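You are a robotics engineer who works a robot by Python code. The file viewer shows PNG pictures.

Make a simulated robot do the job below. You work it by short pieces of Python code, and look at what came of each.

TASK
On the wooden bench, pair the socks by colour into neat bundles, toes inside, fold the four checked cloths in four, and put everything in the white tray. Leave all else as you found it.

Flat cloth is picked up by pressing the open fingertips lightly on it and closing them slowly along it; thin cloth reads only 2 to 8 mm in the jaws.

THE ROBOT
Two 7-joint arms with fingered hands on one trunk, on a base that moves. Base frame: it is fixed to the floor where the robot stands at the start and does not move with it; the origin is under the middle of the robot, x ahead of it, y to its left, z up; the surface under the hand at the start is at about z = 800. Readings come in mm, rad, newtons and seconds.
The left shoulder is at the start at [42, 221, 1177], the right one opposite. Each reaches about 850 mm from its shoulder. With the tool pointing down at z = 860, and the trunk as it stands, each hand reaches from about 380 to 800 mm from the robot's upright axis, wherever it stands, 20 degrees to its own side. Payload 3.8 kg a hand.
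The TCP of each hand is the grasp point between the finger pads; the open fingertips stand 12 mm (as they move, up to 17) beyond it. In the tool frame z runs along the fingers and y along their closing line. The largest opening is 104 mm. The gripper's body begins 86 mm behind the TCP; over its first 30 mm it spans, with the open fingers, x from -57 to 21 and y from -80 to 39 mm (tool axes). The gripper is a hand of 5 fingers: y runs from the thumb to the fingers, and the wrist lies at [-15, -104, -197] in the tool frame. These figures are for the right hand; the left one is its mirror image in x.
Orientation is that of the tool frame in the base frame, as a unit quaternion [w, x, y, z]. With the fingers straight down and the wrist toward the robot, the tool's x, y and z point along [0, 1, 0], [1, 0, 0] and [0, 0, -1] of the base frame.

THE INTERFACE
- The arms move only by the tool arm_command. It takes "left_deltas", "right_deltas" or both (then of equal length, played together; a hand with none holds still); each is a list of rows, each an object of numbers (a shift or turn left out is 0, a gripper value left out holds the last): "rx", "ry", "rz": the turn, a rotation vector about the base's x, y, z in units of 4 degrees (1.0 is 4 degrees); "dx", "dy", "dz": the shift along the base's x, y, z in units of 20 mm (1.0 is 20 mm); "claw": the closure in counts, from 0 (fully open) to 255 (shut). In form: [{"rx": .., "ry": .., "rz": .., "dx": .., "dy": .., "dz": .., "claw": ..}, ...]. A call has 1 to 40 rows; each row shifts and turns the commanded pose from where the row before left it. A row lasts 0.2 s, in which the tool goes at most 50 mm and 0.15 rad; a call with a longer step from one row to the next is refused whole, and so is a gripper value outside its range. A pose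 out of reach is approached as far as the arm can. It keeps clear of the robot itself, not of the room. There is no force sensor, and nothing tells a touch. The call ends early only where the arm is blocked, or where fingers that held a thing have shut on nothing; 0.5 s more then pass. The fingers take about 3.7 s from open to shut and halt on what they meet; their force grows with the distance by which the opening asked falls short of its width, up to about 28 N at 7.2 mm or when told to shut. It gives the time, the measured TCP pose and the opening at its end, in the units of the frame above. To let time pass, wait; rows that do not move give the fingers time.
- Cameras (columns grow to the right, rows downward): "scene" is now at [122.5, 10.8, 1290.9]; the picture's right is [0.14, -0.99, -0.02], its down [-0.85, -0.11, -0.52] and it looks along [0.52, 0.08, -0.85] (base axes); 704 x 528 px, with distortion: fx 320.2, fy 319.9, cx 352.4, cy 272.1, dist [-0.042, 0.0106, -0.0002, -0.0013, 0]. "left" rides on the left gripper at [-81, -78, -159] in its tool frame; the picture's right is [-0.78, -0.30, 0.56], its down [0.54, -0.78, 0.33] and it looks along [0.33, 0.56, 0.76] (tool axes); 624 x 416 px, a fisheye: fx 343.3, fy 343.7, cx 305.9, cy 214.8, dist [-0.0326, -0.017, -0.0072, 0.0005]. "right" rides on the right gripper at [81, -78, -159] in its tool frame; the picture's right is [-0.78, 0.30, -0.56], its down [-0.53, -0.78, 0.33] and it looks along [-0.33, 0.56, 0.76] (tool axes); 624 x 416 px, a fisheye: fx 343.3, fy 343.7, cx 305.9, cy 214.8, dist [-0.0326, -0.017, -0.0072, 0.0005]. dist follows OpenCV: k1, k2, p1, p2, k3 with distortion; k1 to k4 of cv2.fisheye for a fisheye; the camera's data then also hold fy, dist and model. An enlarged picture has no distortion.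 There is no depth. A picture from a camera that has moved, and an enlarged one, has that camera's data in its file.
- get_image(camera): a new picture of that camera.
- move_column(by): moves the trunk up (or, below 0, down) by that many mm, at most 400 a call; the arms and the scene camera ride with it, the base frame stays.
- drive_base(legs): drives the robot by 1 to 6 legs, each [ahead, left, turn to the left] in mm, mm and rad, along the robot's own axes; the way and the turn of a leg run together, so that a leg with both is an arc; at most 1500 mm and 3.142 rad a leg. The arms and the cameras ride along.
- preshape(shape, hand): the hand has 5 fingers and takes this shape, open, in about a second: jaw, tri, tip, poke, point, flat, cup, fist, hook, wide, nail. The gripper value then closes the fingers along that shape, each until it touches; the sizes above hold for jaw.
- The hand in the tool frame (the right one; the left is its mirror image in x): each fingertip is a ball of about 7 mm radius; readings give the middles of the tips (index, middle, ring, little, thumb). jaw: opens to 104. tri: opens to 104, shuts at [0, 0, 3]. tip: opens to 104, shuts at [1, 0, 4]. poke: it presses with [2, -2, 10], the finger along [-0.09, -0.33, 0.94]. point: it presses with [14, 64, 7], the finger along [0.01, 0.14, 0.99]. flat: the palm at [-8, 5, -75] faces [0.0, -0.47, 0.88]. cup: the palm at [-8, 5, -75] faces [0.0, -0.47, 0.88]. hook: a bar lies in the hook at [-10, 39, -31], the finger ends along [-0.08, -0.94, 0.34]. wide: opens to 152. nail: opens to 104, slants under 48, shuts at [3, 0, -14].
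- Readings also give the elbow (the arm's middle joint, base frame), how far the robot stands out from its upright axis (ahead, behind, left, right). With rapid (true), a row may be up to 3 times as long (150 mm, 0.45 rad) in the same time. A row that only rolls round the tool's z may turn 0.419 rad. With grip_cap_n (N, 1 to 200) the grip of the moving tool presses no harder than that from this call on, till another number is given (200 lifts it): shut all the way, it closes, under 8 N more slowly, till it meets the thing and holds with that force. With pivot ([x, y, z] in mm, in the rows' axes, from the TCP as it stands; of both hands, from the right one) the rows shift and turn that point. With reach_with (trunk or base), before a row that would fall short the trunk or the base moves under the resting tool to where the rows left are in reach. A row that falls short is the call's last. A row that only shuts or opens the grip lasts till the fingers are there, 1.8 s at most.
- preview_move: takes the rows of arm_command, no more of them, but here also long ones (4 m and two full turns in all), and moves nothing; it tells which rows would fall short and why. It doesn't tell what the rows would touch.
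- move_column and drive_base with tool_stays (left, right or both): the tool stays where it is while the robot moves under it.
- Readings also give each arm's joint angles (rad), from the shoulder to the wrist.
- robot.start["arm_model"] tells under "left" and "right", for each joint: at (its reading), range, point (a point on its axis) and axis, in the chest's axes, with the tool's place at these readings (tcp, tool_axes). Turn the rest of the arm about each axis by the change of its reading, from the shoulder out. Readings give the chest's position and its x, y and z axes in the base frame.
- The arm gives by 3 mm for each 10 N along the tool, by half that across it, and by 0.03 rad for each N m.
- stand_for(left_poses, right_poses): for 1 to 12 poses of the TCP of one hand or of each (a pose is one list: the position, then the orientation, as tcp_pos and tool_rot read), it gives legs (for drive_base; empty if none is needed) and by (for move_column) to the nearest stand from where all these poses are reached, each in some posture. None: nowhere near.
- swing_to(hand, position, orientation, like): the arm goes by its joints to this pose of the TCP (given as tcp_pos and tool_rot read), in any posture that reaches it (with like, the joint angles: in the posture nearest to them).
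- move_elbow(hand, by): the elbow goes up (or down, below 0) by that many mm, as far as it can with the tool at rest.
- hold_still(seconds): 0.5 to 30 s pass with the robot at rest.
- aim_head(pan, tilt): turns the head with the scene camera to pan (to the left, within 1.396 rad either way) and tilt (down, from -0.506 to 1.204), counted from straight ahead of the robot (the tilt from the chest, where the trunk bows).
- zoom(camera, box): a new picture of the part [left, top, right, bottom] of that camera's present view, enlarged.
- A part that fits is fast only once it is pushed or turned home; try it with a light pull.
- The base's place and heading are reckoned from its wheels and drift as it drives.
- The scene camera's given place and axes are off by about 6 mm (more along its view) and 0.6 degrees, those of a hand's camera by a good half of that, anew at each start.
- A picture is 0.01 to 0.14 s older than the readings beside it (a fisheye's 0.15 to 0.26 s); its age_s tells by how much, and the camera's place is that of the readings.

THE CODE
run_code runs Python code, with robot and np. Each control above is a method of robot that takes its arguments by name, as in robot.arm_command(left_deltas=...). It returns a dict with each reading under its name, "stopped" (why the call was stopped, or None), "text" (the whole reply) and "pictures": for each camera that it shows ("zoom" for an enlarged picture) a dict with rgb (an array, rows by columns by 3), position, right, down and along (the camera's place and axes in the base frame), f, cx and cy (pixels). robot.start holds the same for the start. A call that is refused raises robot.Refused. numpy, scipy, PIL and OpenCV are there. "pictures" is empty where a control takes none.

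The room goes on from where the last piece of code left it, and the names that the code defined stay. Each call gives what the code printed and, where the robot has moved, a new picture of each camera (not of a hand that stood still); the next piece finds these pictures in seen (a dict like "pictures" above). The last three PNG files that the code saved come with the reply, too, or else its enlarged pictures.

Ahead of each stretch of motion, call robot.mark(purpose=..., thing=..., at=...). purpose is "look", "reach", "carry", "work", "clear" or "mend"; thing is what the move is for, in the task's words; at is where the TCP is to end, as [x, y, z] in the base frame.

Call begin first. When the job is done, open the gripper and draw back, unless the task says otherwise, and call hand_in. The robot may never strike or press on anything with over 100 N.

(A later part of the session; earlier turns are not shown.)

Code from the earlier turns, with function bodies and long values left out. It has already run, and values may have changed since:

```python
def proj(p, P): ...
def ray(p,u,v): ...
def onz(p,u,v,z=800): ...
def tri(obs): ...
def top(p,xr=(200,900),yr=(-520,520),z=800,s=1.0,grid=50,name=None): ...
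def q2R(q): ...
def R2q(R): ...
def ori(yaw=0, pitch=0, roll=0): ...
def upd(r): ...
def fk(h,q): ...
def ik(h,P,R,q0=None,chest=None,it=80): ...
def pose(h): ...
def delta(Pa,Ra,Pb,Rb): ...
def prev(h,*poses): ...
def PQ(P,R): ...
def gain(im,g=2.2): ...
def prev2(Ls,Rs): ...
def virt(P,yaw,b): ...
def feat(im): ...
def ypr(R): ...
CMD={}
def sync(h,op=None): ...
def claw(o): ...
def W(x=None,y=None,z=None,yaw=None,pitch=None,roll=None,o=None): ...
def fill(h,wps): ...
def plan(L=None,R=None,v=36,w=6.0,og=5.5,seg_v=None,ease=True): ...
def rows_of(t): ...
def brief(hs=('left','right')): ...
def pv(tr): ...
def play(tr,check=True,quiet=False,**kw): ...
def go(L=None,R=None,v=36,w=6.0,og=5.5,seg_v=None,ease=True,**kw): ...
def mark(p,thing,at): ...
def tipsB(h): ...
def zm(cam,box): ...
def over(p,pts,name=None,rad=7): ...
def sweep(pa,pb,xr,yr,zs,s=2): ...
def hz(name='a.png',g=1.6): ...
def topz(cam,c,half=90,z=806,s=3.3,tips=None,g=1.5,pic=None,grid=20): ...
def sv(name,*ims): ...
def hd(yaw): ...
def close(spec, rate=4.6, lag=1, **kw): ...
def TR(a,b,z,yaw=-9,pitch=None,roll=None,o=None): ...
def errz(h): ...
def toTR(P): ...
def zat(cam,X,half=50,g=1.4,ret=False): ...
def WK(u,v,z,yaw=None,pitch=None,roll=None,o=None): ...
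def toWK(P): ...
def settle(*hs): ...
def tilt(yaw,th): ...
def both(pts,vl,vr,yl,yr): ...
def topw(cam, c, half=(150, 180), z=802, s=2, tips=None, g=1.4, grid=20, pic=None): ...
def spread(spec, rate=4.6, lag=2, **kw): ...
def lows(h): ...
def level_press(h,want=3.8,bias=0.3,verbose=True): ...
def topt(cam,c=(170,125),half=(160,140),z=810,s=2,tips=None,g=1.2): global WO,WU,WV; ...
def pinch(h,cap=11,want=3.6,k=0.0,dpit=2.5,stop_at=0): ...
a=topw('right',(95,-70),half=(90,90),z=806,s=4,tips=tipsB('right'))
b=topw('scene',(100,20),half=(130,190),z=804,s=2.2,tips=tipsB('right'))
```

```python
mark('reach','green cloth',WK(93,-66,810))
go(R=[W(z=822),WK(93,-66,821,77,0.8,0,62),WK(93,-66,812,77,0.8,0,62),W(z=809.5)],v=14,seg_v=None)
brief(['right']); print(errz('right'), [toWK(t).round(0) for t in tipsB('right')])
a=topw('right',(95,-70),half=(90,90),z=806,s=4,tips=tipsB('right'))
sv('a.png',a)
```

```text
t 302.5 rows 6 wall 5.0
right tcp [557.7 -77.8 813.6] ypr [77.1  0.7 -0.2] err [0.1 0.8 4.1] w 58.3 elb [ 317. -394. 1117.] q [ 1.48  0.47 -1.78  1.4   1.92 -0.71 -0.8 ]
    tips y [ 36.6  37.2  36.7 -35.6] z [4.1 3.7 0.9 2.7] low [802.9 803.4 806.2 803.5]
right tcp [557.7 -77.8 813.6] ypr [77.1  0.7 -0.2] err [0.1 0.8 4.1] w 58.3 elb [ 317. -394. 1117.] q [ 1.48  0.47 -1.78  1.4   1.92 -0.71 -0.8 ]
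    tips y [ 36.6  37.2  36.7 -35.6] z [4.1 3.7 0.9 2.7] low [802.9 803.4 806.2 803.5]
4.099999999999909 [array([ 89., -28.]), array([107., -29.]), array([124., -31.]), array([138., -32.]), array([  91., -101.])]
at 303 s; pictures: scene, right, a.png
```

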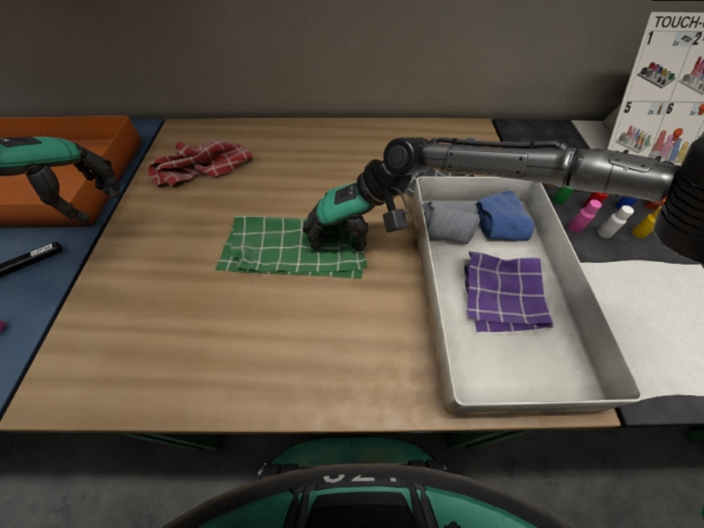

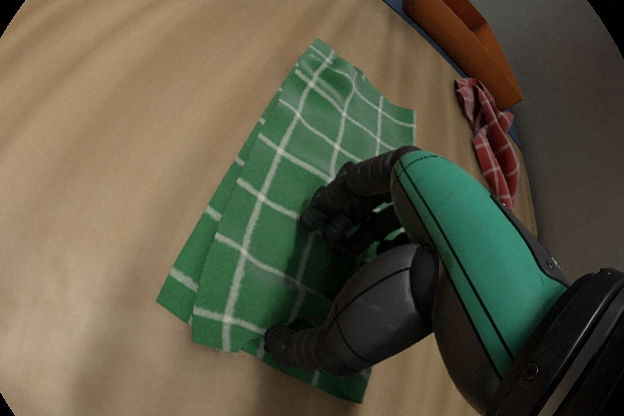

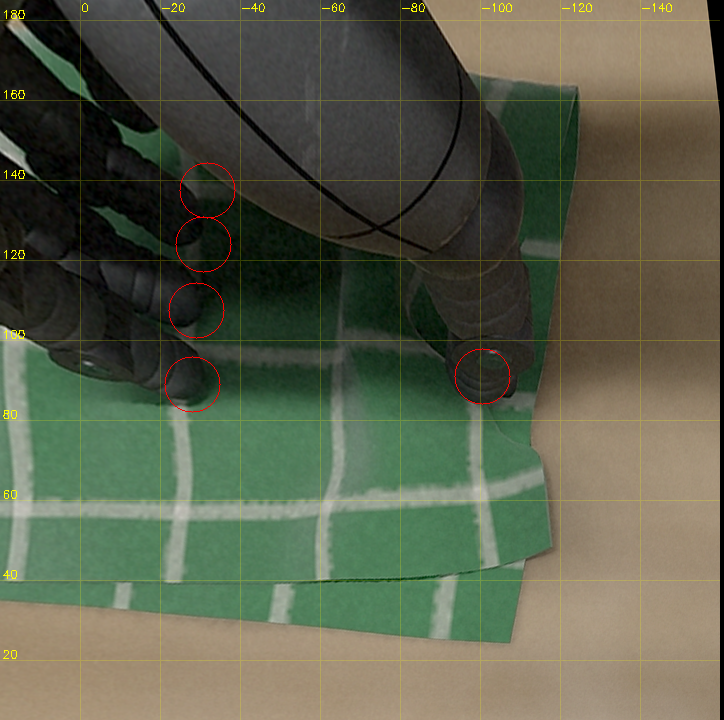

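```python
T=tipsB('right')[4]
a=zat('right',T,55,2.0); b=zat('scene',T,28,1.8)
sv('a.png',a); sv('b.png',b)
```

```text
at 303 s; pictures: a.png, b.png
```

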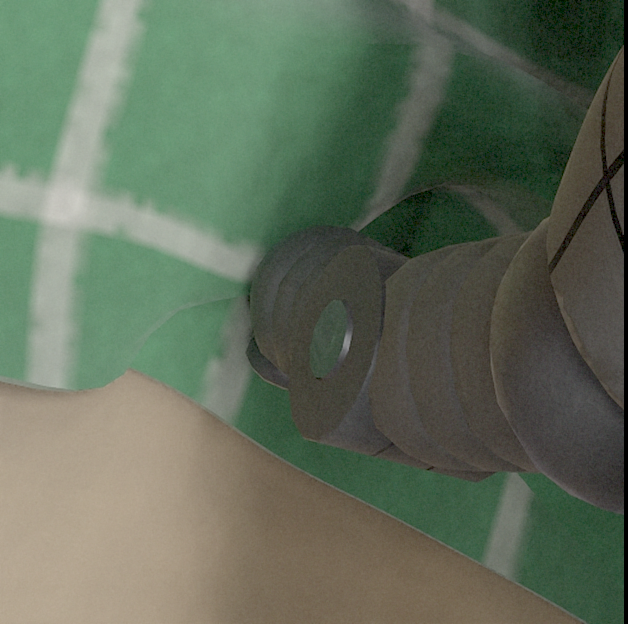

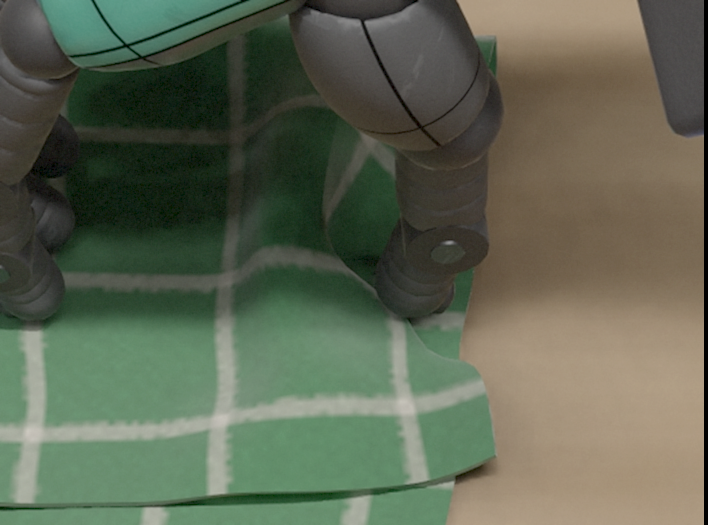

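```python
mark('work','green cloth',WK(93,-60,850))
pinch('right',cap=11,want=4.0,k=0.5)
brief(['right'])
a=topw('right',(95,-50),half=(90,90),z=806,s=4,tips=tipsB('right'))
sv('a.png',a,zat('scene',tipsB('right')[4],45,1.6))
```

```text
level: dp 0.65 dz 0.1
t 306.3 rows 15 wall 11.4
right tcp [561.3 -64.1 814.8] ypr [76.9  3.9 -0.2] err [0.4 0.4 5.9] w 0.0 elb [ 317. -391. 1108.] q [ 1.44  0.46 -1.74  1.39  1.93 -0.69 -0.83]
    tips y [  6.    3.6   2.3 -13.3] z [5.3 4.7 0.8 4.2] low [802.9 803.4 807.3 802.7]
right tcp [561.3 -64.1 814.8] ypr [76.9  3.9 -0.2] err [0.4 0.4 5.9] w 0.0 elb [ 317. -391. 1108.] q [ 1.44  0.46 -1.74  1.39  1.93 -0.69 -0.83]
    tips y [  6.    3.6   2.3 -13.3] z [5.3 4.7 0.8 4.2] low [802.9 803.4 807.3 802.7]
at 307 s; pictures: scene, right, a.png
```

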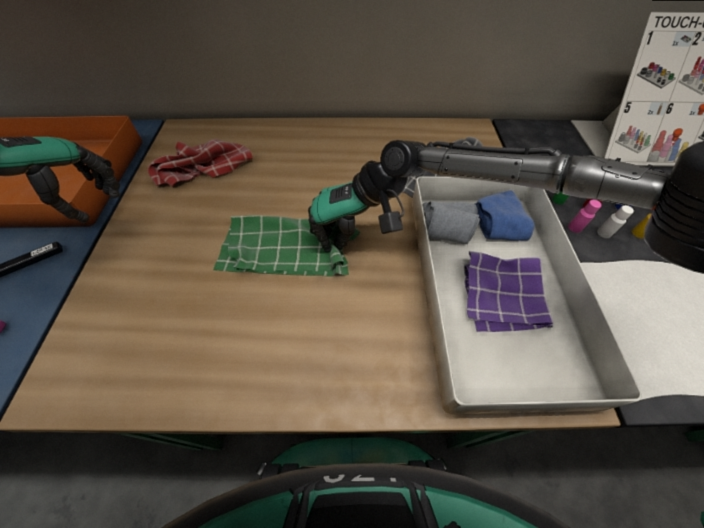

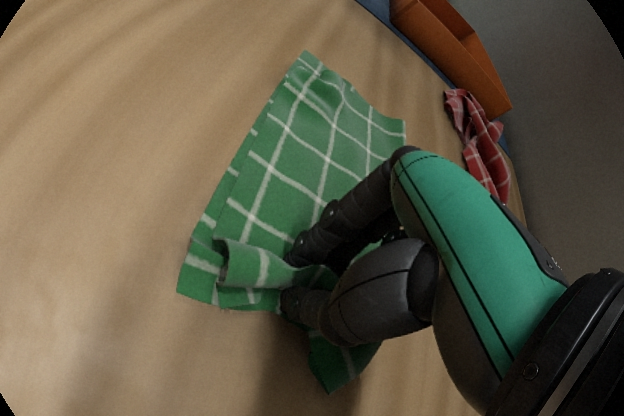

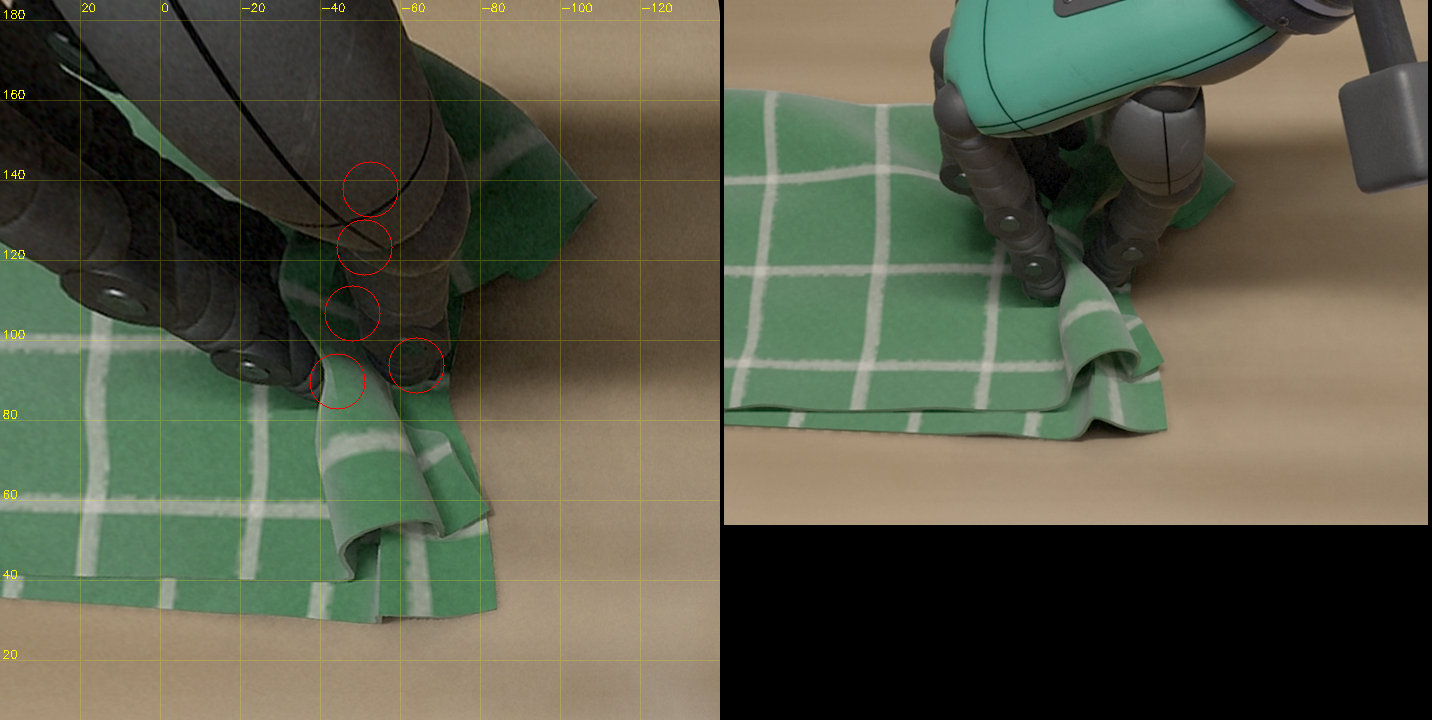

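```python
mark('work','green cloth',WK(95,-70,1035))
go(R=[WK(95,-52,835),WK(95,-45,880,77,2)],v=16)
brief(['right'])
sv('a.png',zat('scene',tipsB('right')[4]-[0,-20,30],70,1.5),zat('right',tipsB('right')[4]-[0,-10,30],130,1.6))
```

```text
t 308.2 rows 6 wall 7.7
right tcp [562.6 -57.2 881.3] ypr [76.9  2.2  0. ] err [-0.   0.9  1.3] w 0.0 elb [ 322. -394. 1146.] q [ 1.58  0.47 -1.73  1.46  1.93 -0.78 -0.7 ]
    tips y [  3.5   1.3  -0.2 -11.7] z [ 4.8  4.7 -0.1  4. ] low [869.6 869.6 874.4 869.9]
right tcp [562.6 -57.2 881.3] ypr [76.9  2.2  0. ] err [-0.   0.9  1.3] w 0.0 elb [ 322. -394. 1146.] q [ 1.58  0.47 -1.73  1.46  1.93 -0.78 -0.7 ]
    tips y [  3.5   1.3  -0.2 -11.7] z [ 4.8  4.7 -0.1  4. ] low [869.6 869.6 874.4 869.9]
at 308 s; pictures: scene, right, a.png
```

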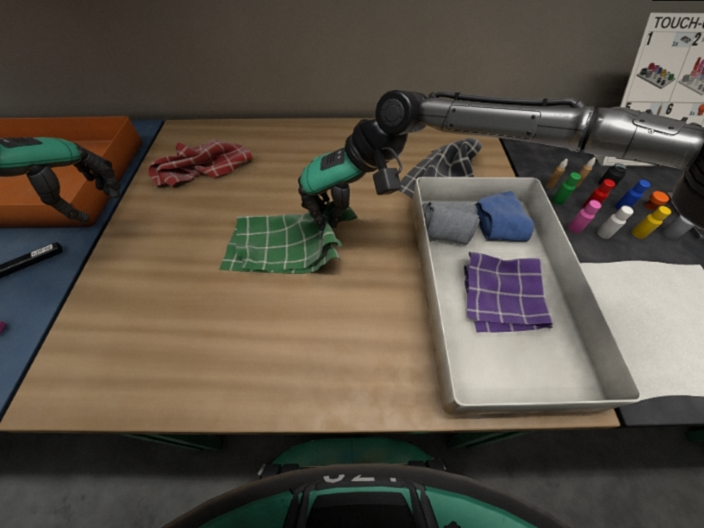

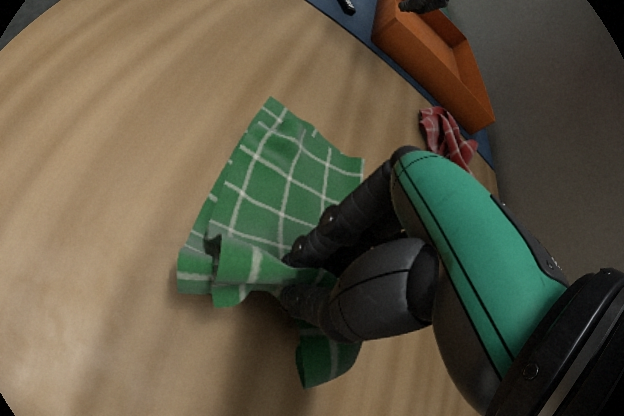

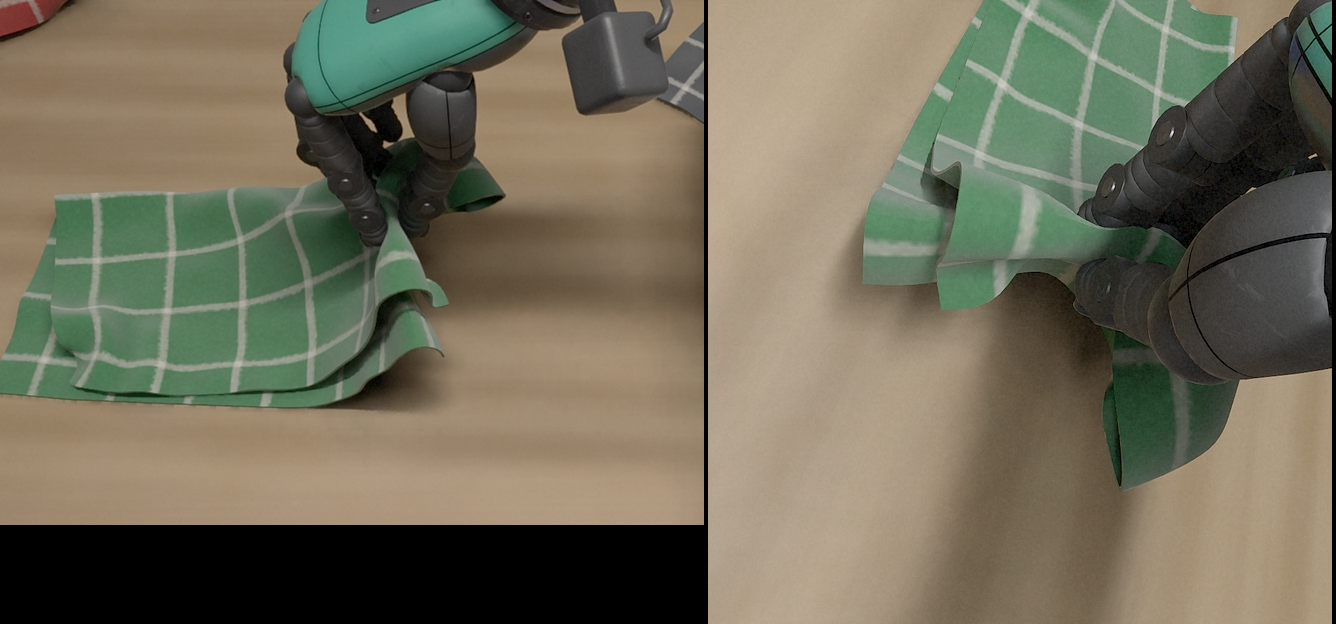

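```python
go(R=[WK(97,-55,960),WK(100,-85,1040)],v=24)
brief(['right'])
T=tipsB('right')[4]
sv('a.png',zat('scene',T-[0,-10,110],110,1.5),zat('right',T-[0,-10,100],150,1.6))
sv('b.png',zat('left',T-[0,0,110],110,1.6))
```

```text
t 310.5 rows 8 wall 8.6
right tcp [ 562.2  -97.9 1041.5] ypr [77.   2.2  0. ] err [0.3 0.5 1.5] w 0.0 elb [ 302. -425. 1213.] q [ 1.82  0.6  -1.6   1.53  2.07 -1.05 -0.64]
    tips y [  3.5   1.3  -0.2 -11.7] z [ 4.8  4.7 -0.1  4. ] low [1029.8 1029.8 1034.6 1030.1]
right tcp [ 562.2  -97.9 1041.5] ypr [77.   2.2  0. ] err [0.3 0.5 1.5] w 0.0 elb [ 302. -425. 1213.] q [ 1.82  0.6  -1.6   1.53  2.07 -1.05 -0.64]
    tips y [  3.5   1.3  -0.2 -11.7] z [ 4.8  4.7 -0.1  4. ] low [1029.8 1029.8 1034.6 1030.1]
at 311 s; pictures: scene, right, a.png, b.png
```

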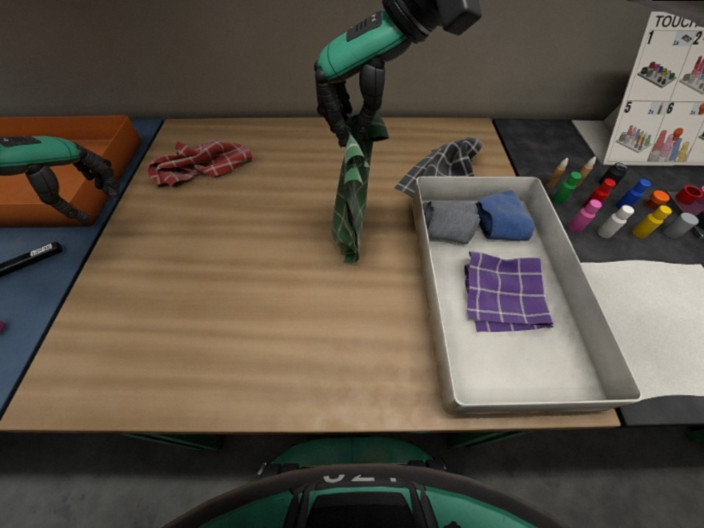

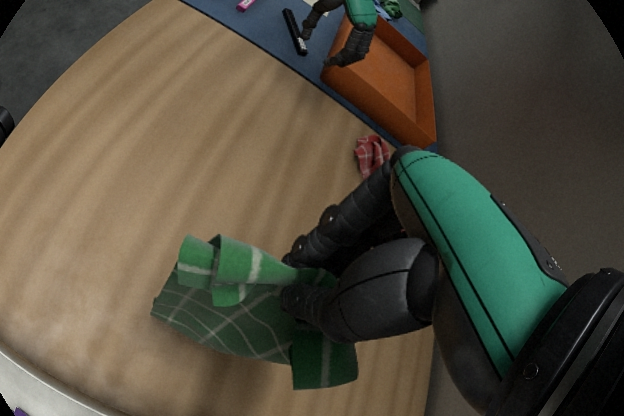

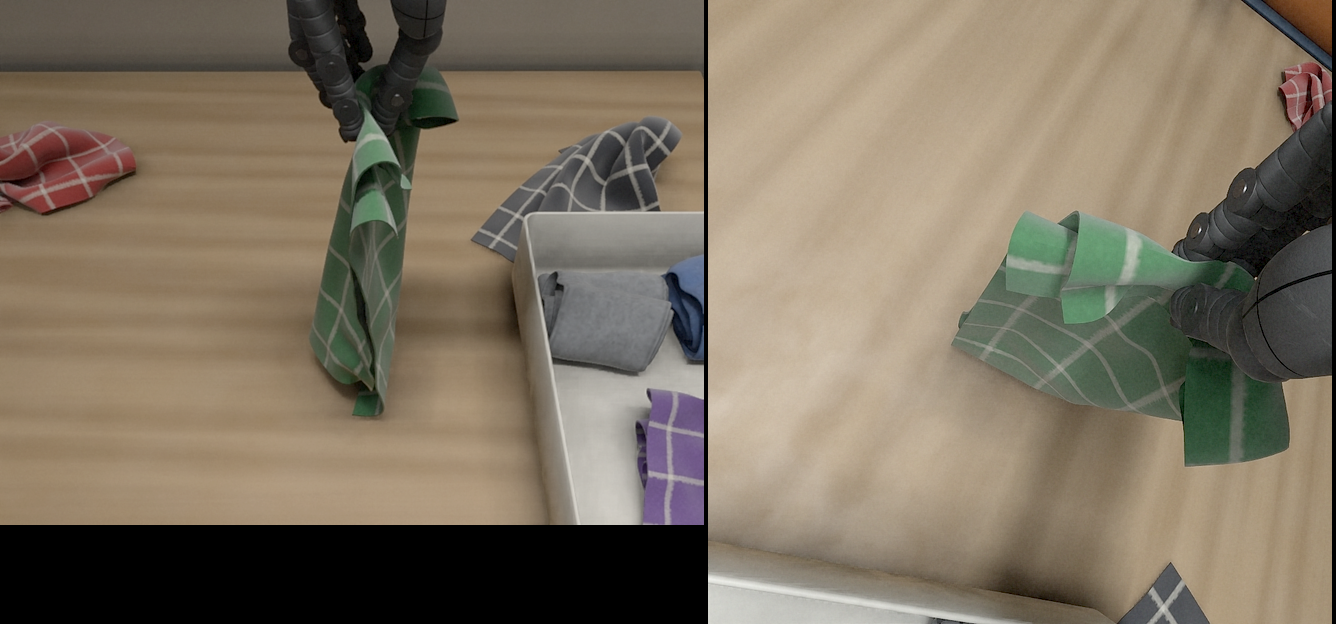

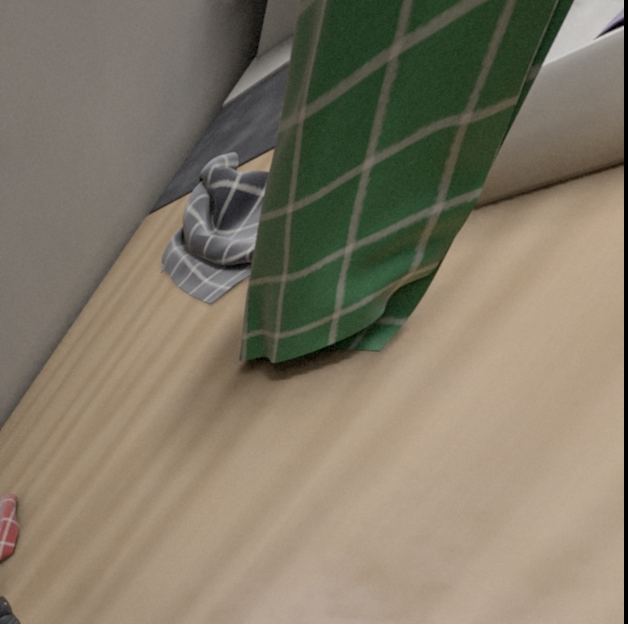

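```python
go(R=[WK(100,-100,1075)],v=18)
brief(['right'])
T=tipsB('right')[4]
ps=zat('scene',T-[0,-10,130],110,ret=True); pr=zat('right',T-[0,-10,120],130,ret=True); pl=zat('left',T-[0,0,170],110,ret=True)
sv('a.png',gain(ps['rgb'],1.5),gain(pr['rgb'],1.6))
sv('b.png',gain(pl['rgb'],1.8),robot.get_image(camera='left')['pictures']['left']['rgb'])
```

```text
t 313.3 rows 4 wall 3.7
right tcp [ 559.6 -112.6 1076.7] ypr [77.   2.2  0. ] err [-0.1  0.6  1.7] w 0.0 elb [ 295. -430. 1228.] q [ 1.88  0.62 -1.58  1.52  2.12 -1.12 -0.64]
    tips y [  3.5   1.3  -0.2 -11.7] z [ 4.8  4.7 -0.1  4. ] low [1065.  1065.  1069.8 1065.3]
right tcp [ 559.6 -112.6 1076.7] ypr [77.   2.2  0. ] err [-0.1  0.6  1.7] w 0.0 elb [ 295. -430. 1228.] q [ 1.88  0.62 -1.58  1.52  2.12 -1.12 -0.64]
    tips y [  3.5   1.3  -0.2 -11.7] z [ 4.8  4.7 -0.1  4. ] low [1065.  1065.  1069.8 1065.3]
at 314 s; pictures: scene, right, a.png, b.png
```

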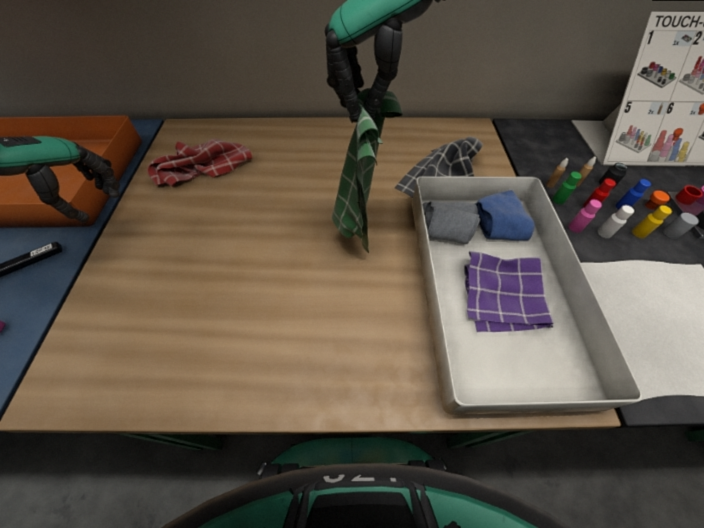

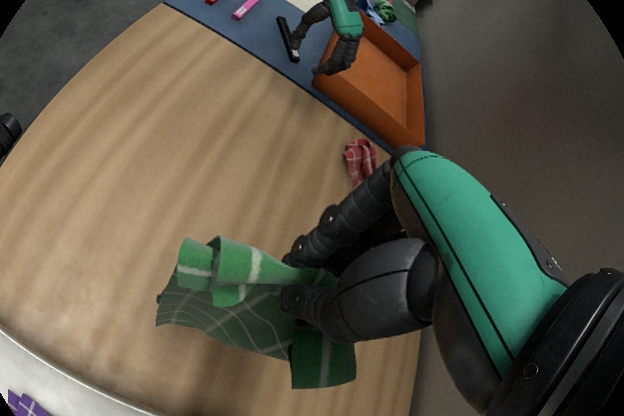

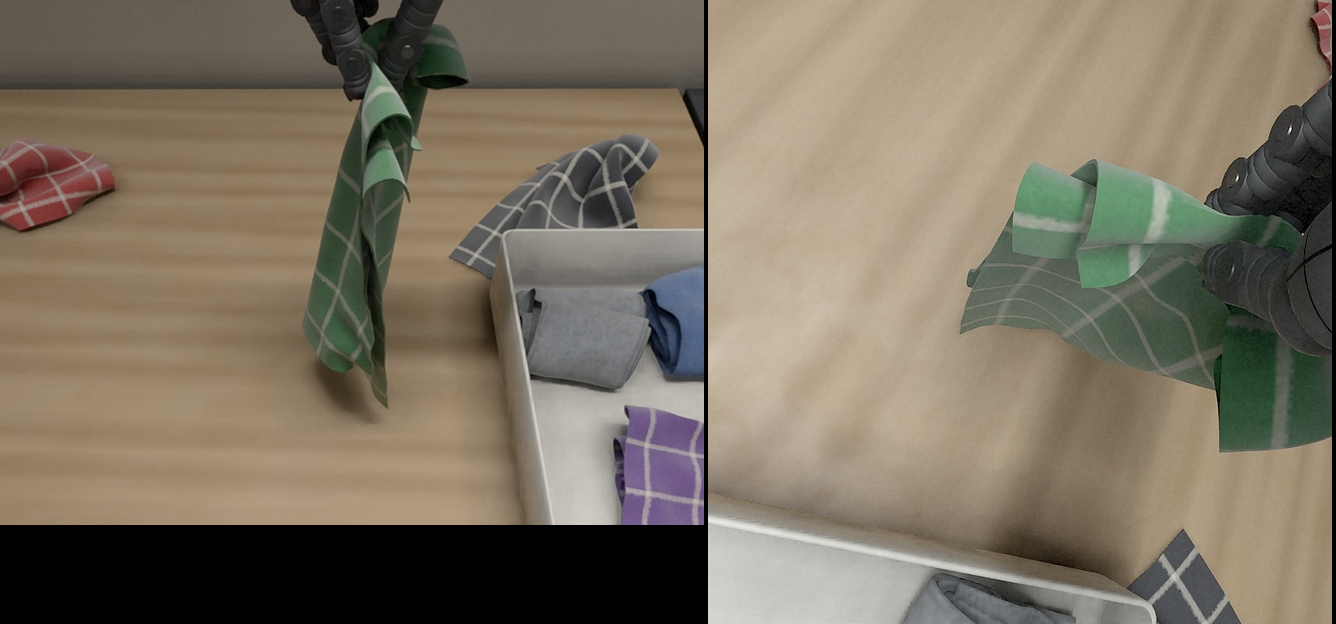

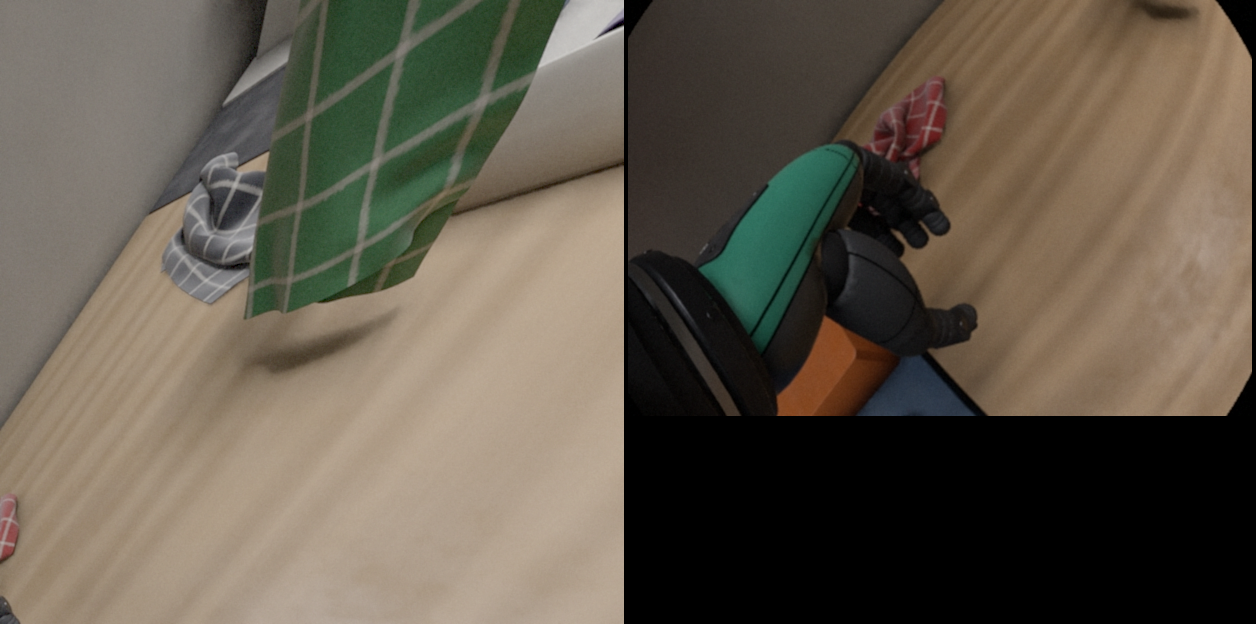

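```python
X1=tri([(ps,388,407),(pl,416,276),(pr,962-708,333)]); print(X1)
X2=tri([(ps,303,325),(pl,246,319)]); print(X2)
X1=X1[0] if isinstance(X1,tuple) else X1; X2=X2[0] if isinstance(X2,tuple) else X2
print(toWK(X1),toWK(X2))
c=(np.array(X1)+X2)/2+[0,0,20]
sv('a.png',zat('scene',c,32,1.8),zat('left',c,52,2.2))
```

```text
(array([ 521.9, -131.4,  826.8]), array([4.9, 4.2, 6.1]))
(array([609.1, -83.6, 851.8]), array([10.7, 10.7]))
[  65.2 -123.4] [144.7 -63.6]
at 316 s; pictures: a.png
```

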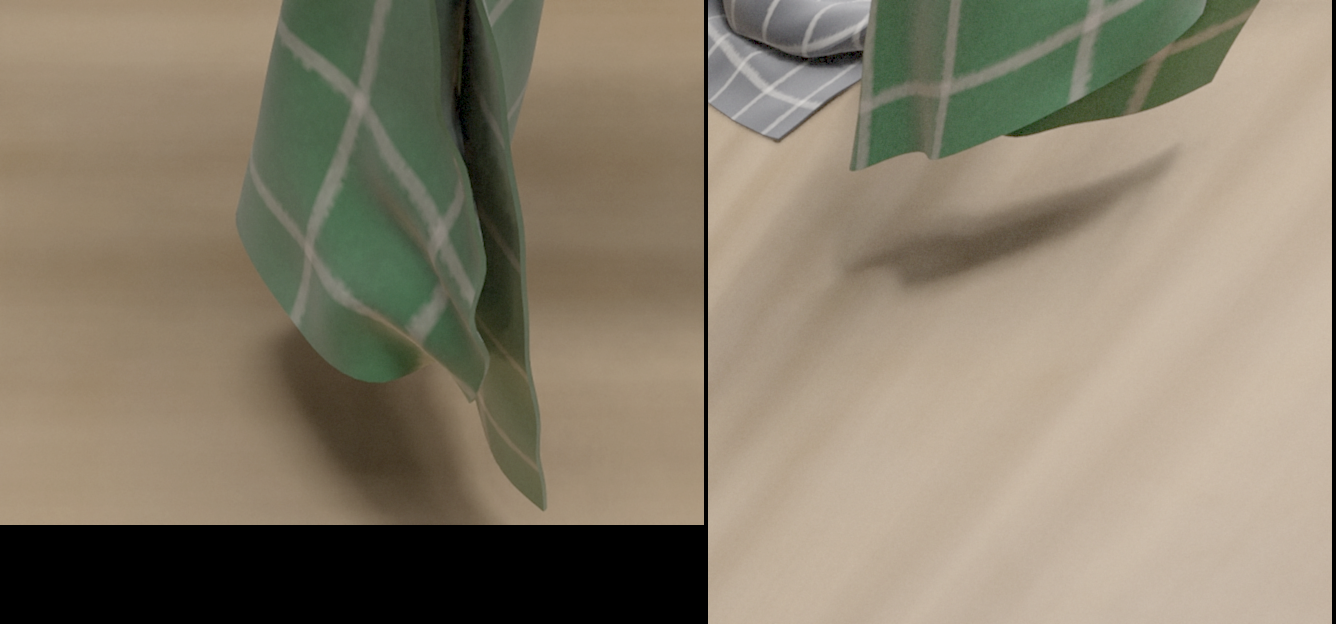

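```python
mark('work','green cloth',WK(100,105,915))
go(R=[WK(100,-85,1050),WK(100,-40,1010),WK(100,25,965),WK(100,80,930),WK(100,105,915)],v=20)
brief(['right'])
T=tipsB('right')[4]
sv('a.png',topw('scene',(100,20),half=(130,170),z=804,s=2.2,tips=tipsB('right')),topw('right',(100,0),half=(130,130),z=806,s=2.2))
```

```text
t 319.2 rows 15 wall 11.8
right tcp [589.1  90.  916. ] ypr [77.   2.  -0.1] err [0.1 0.3 1. ] w 0.0 elb [ 361. -265. 1159.] q [ 1.63  0.   -1.72  1.08  1.95 -0.81 -0.58]
    tips y [  3.5   1.3  -0.2 -11.7] z [ 4.8  4.7 -0.1  4. ] low [904.3 904.4 909.2 904.6]
right tcp [589.1  90.  916. ] ypr [77.   2.  -0.1] err [0.1 0.3 1. ] w 0.0 elb [ 361. -265. 1159.] q [ 1.63  0.   -1.72  1.08  1.95 -0.81 -0.58]
    tips y [  3.5   1.3  -0.2 -11.7] z [ 4.8  4.7 -0.1  4. ] low [904.3 904.4 909.2 904.6]
at 319 s; pictures: scene, right, a.png
```

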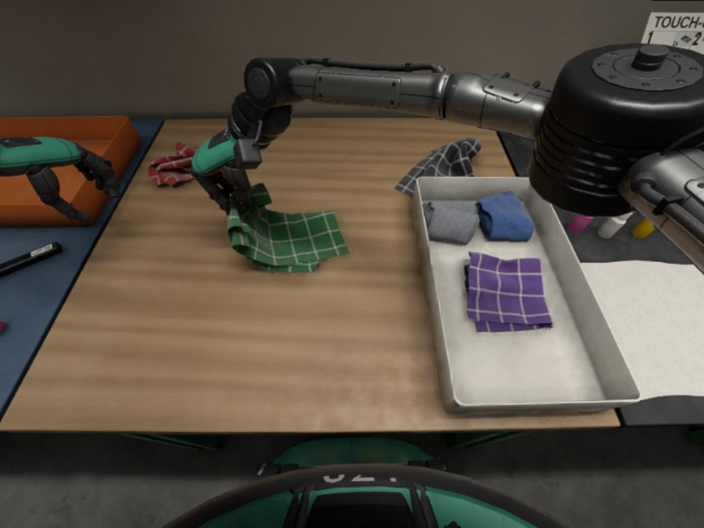

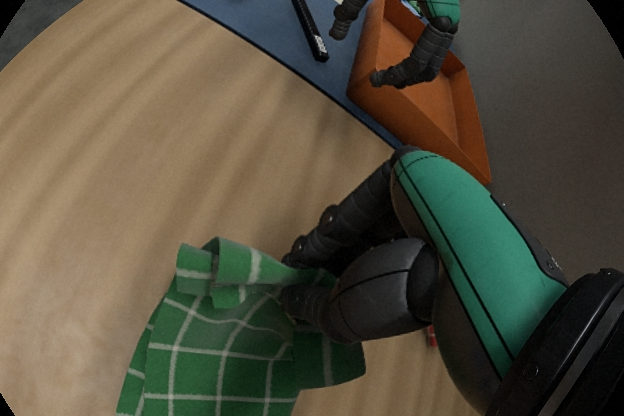

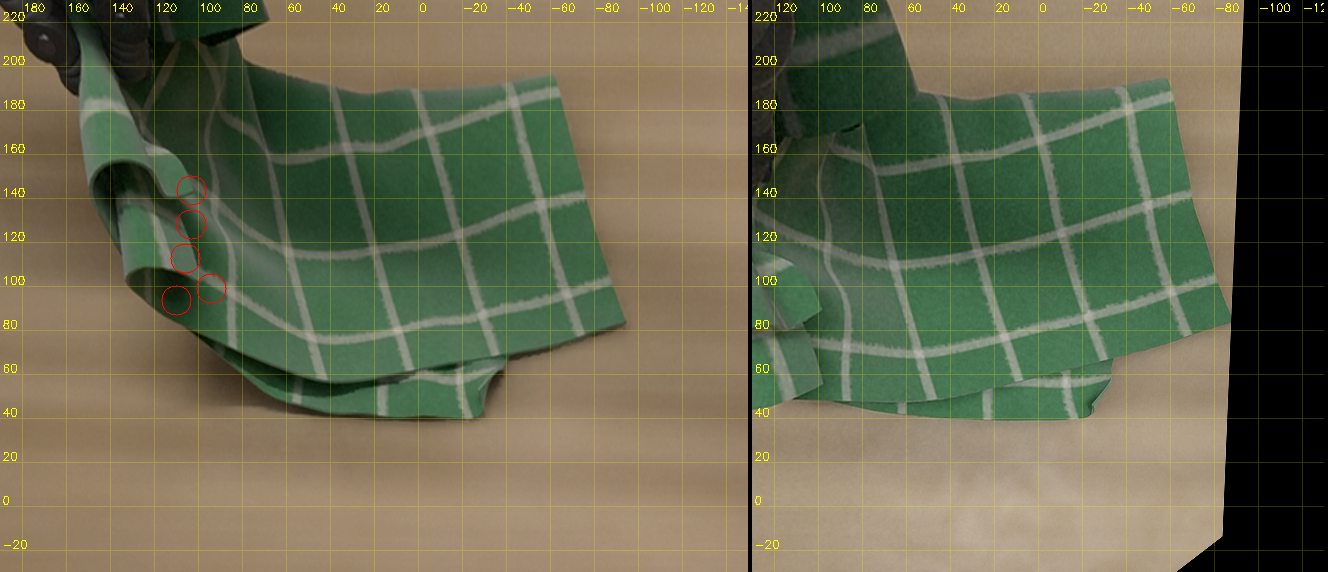

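```python
X=np.array(WK(55,-30,805)[:3],float)
sv('a.png',zat('scene',X,36,1.7),zat('right',X,45,1.8))
sv('b.png',zat('left',X+[0,40,20],70,2.0),zat('scene',np.array(WK(80,90,870)[:3],float),50,1.7))
```

```text
at 319 s; pictures: a.png, b.png
```

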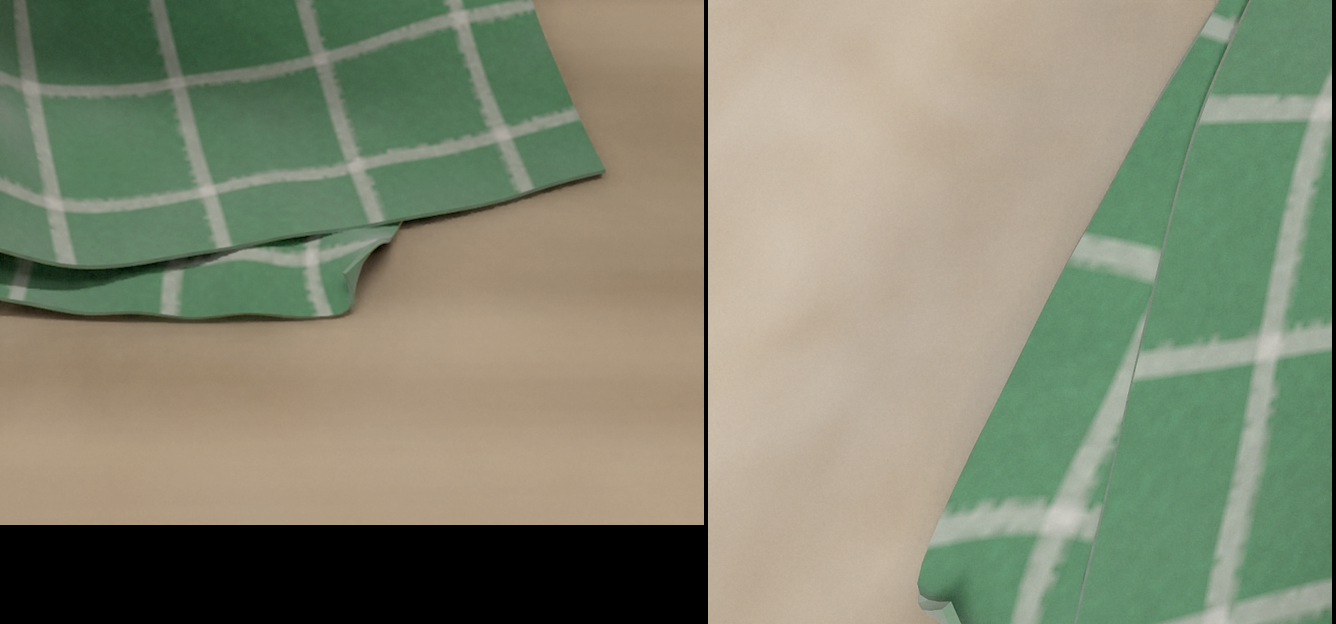

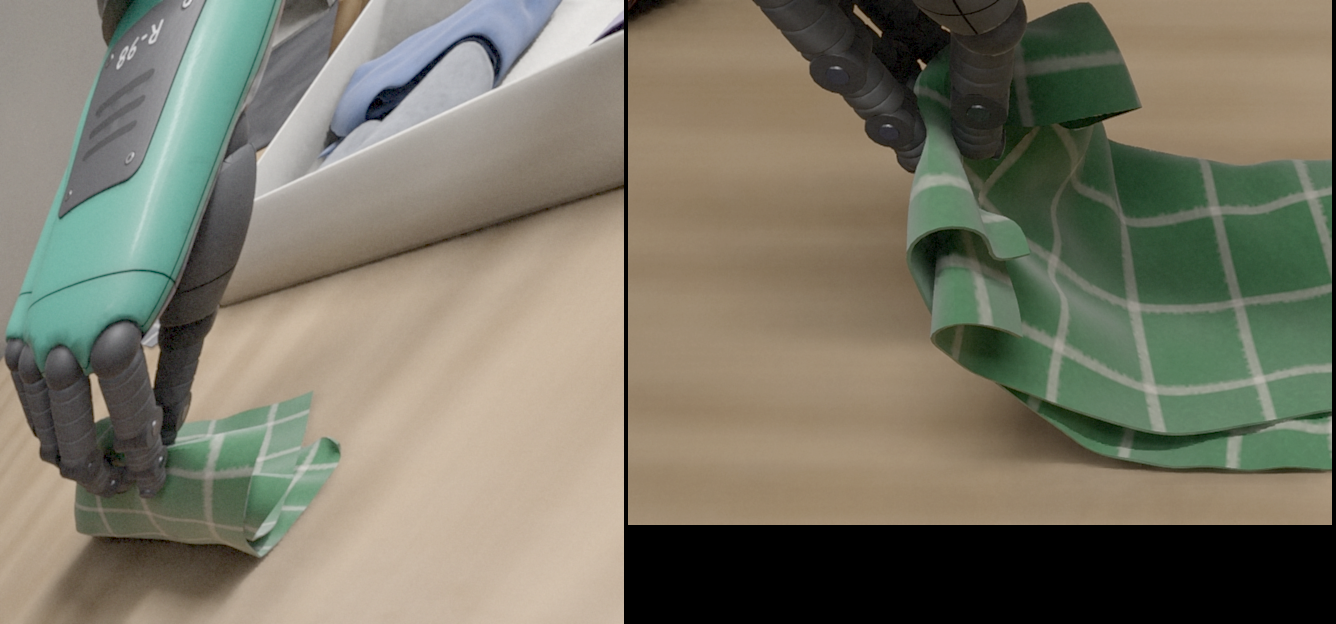

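```python
mark('mend','green cloth',WK(85,-95,830))
R=[WK(90,140,965),WK(85,150,1030),WK(85,150,1075)]
go(R=R,v=24)
go(R=[WK(85,130,1050),WK(85,85,1010),WK(85,20,955),WK(85,-45,890),WK(85,-95,840)],v=22)
brief(['right'])
sv('a.png',topw('scene',(100,20),half=(130,190),z=804,s=2.2,tips=tipsB('right')))
sv('b.png',topw('right',(90,-60),half=(110,110),z=806,s=3))
```

```text
t 321.5 rows 9 wall 7.6
right tcp [ 579.9  136.8 1076. ] ypr [77.1  2.  -0.2] err [-0.6  0.5  1. ] w 0.0 elb [ 355. -223. 1231.] q [ 1.87 -0.13 -1.56  0.95  2.01 -1.05 -0.46]
    tips y [  3.5   1.3  -0.2 -11.7] z [ 4.8  4.7 -0.1  4. ] low [1064.3 1064.4 1069.2 1064.6]
t 325.4 rows 17 wall 12.7
right tcp [ 545.5 -105.6  841.3] ypr [77.   2.2  0.1] err [-0.1  0.6  1.3] w 0.0 elb [ 296. -427. 1122.] q [ 1.48  0.61 -1.7   1.53  1.89 -0.76 -0.79]
    tips y [  3.5   1.3  -0.2 -11.7] z [ 4.8  4.7 -0.1  4. ] low [829.7 829.6 834.3 829.9]
right tcp [ 545.5 -105.6  841.3] ypr [77.   2.2  0.1] err [-0.1  0.6  1.3] w 0.0 elb [ 296. -427. 1122.] q [ 1.48  0.61 -1.7   1.53  1.89 -0.76 -0.79]
    tips y [  3.5   1.3  -0.2 -11.7] z [ 4.8  4.7 -0.1  4. ] low [829.7 829.6 834.3 829.9]
at 325 s; pictures: scene, right, a.png, b.png
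```

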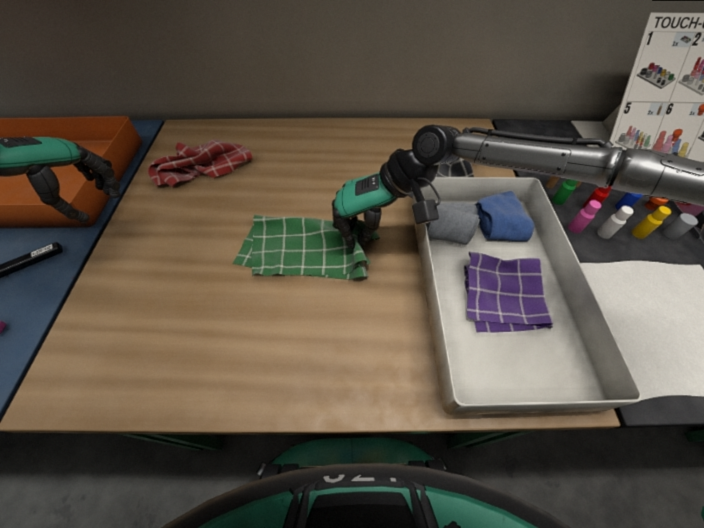

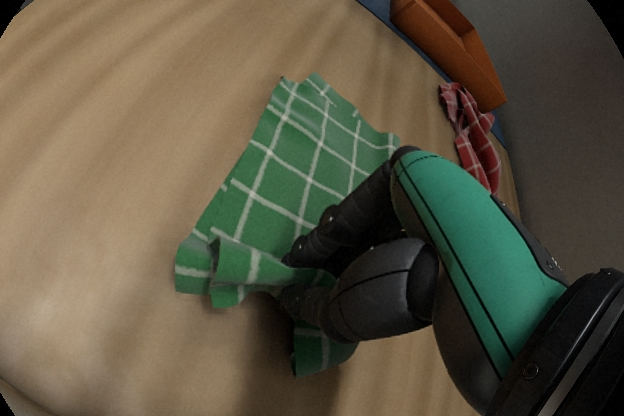

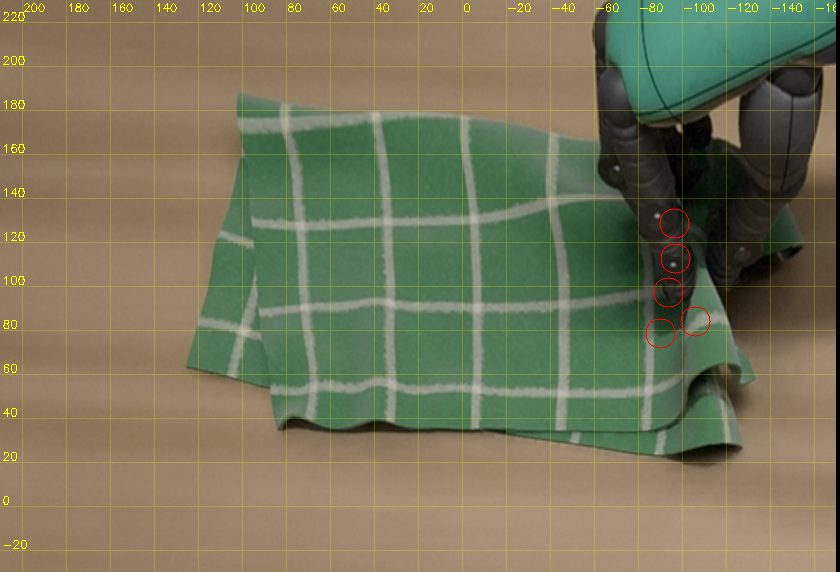

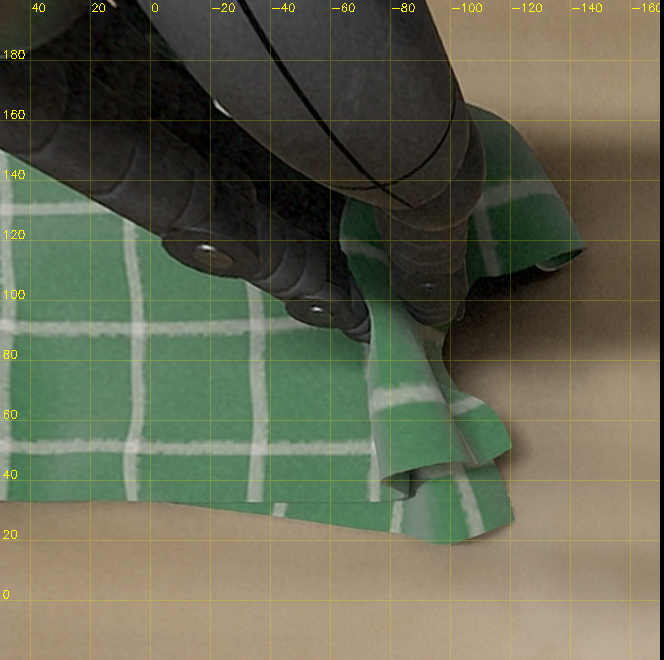

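```python
go(R=[WK(85,-108,822,77,3.2),WK(85,-112,811,77,3.2)],v=10)
print(errz('right'),lows('right'))
c=CMD['right'].copy(); n=13; rows=[c.copy()]
for i in range(1,n+2):
    d=c.copy(); d[6]=12+(66-12)*min(1,i/n); f=np.clip((i-1)/n,0,1)
    d[:3]=c[:3]-hd(c[3])*0.5*(66-4)*f; d[4]=c[4]-2.2*f; d[2]=c[2]-0.5*f; rows.append(d)
play({'right':np.array(rows)})
brief(['right'])
sv('a.png',topw('scene',(100,-20),half=(130,190),z=804,s=2.2,tips=tipsB('right')))
sv('b.png',topw('right',(90,-110),half=(110,110),z=806,s=3))
```

```text
t 326.8 rows 5 wall 5.6
right tcp [ 542.7 -121.5  815.4] ypr [77.   3.5 -0.1] err [-0.5  1.5  4.4] w 0.0 elb [ 287. -434. 1109.] q [ 1.43  0.64 -1.71  1.51  1.94 -0.73 -0.9 ]
    tips y [  3.5   1.3  -0.2 -11.7] z [ 4.8  4.7 -0.1  4. ] low [803.8 803.8 808.5 803.7]
4.399999999999977 [803.81262896 803.80146739 808.52020097 820.03859047 803.69936243]
t 330.7 rows 14 wall 13.7
right tcp [ 536.8 -152.   813.9] ypr [76.8  1.3  0. ] err [0.6 1.2 3.4] w 69.1 elb [ 276. -448. 1113.] q [ 1.43  0.7  -1.71  1.53  1.92 -0.76 -0.91]
    tips y [ 39.1  40.4  40.4 -43.6] z [3.8 3.4 0.  3. ] low [804.  804.4 807.8 802.9]
right tcp [ 536.8 -152.   813.9] ypr [76.8  1.3  0. ] err [0.6 1.2 3.4] w 69.1 elb [ 276. -448. 1113.] q [ 1.43  0.7  -1.71  1.53  1.92 -0.76 -0.91]
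    tips y [ 39.1  40.4  40.4 -43.6] z [3.8 3.4 0.  3. ] low [804.  804.4 807.8 802.9]
at 331 s; pictures: scene, right, a.png, b.png
```

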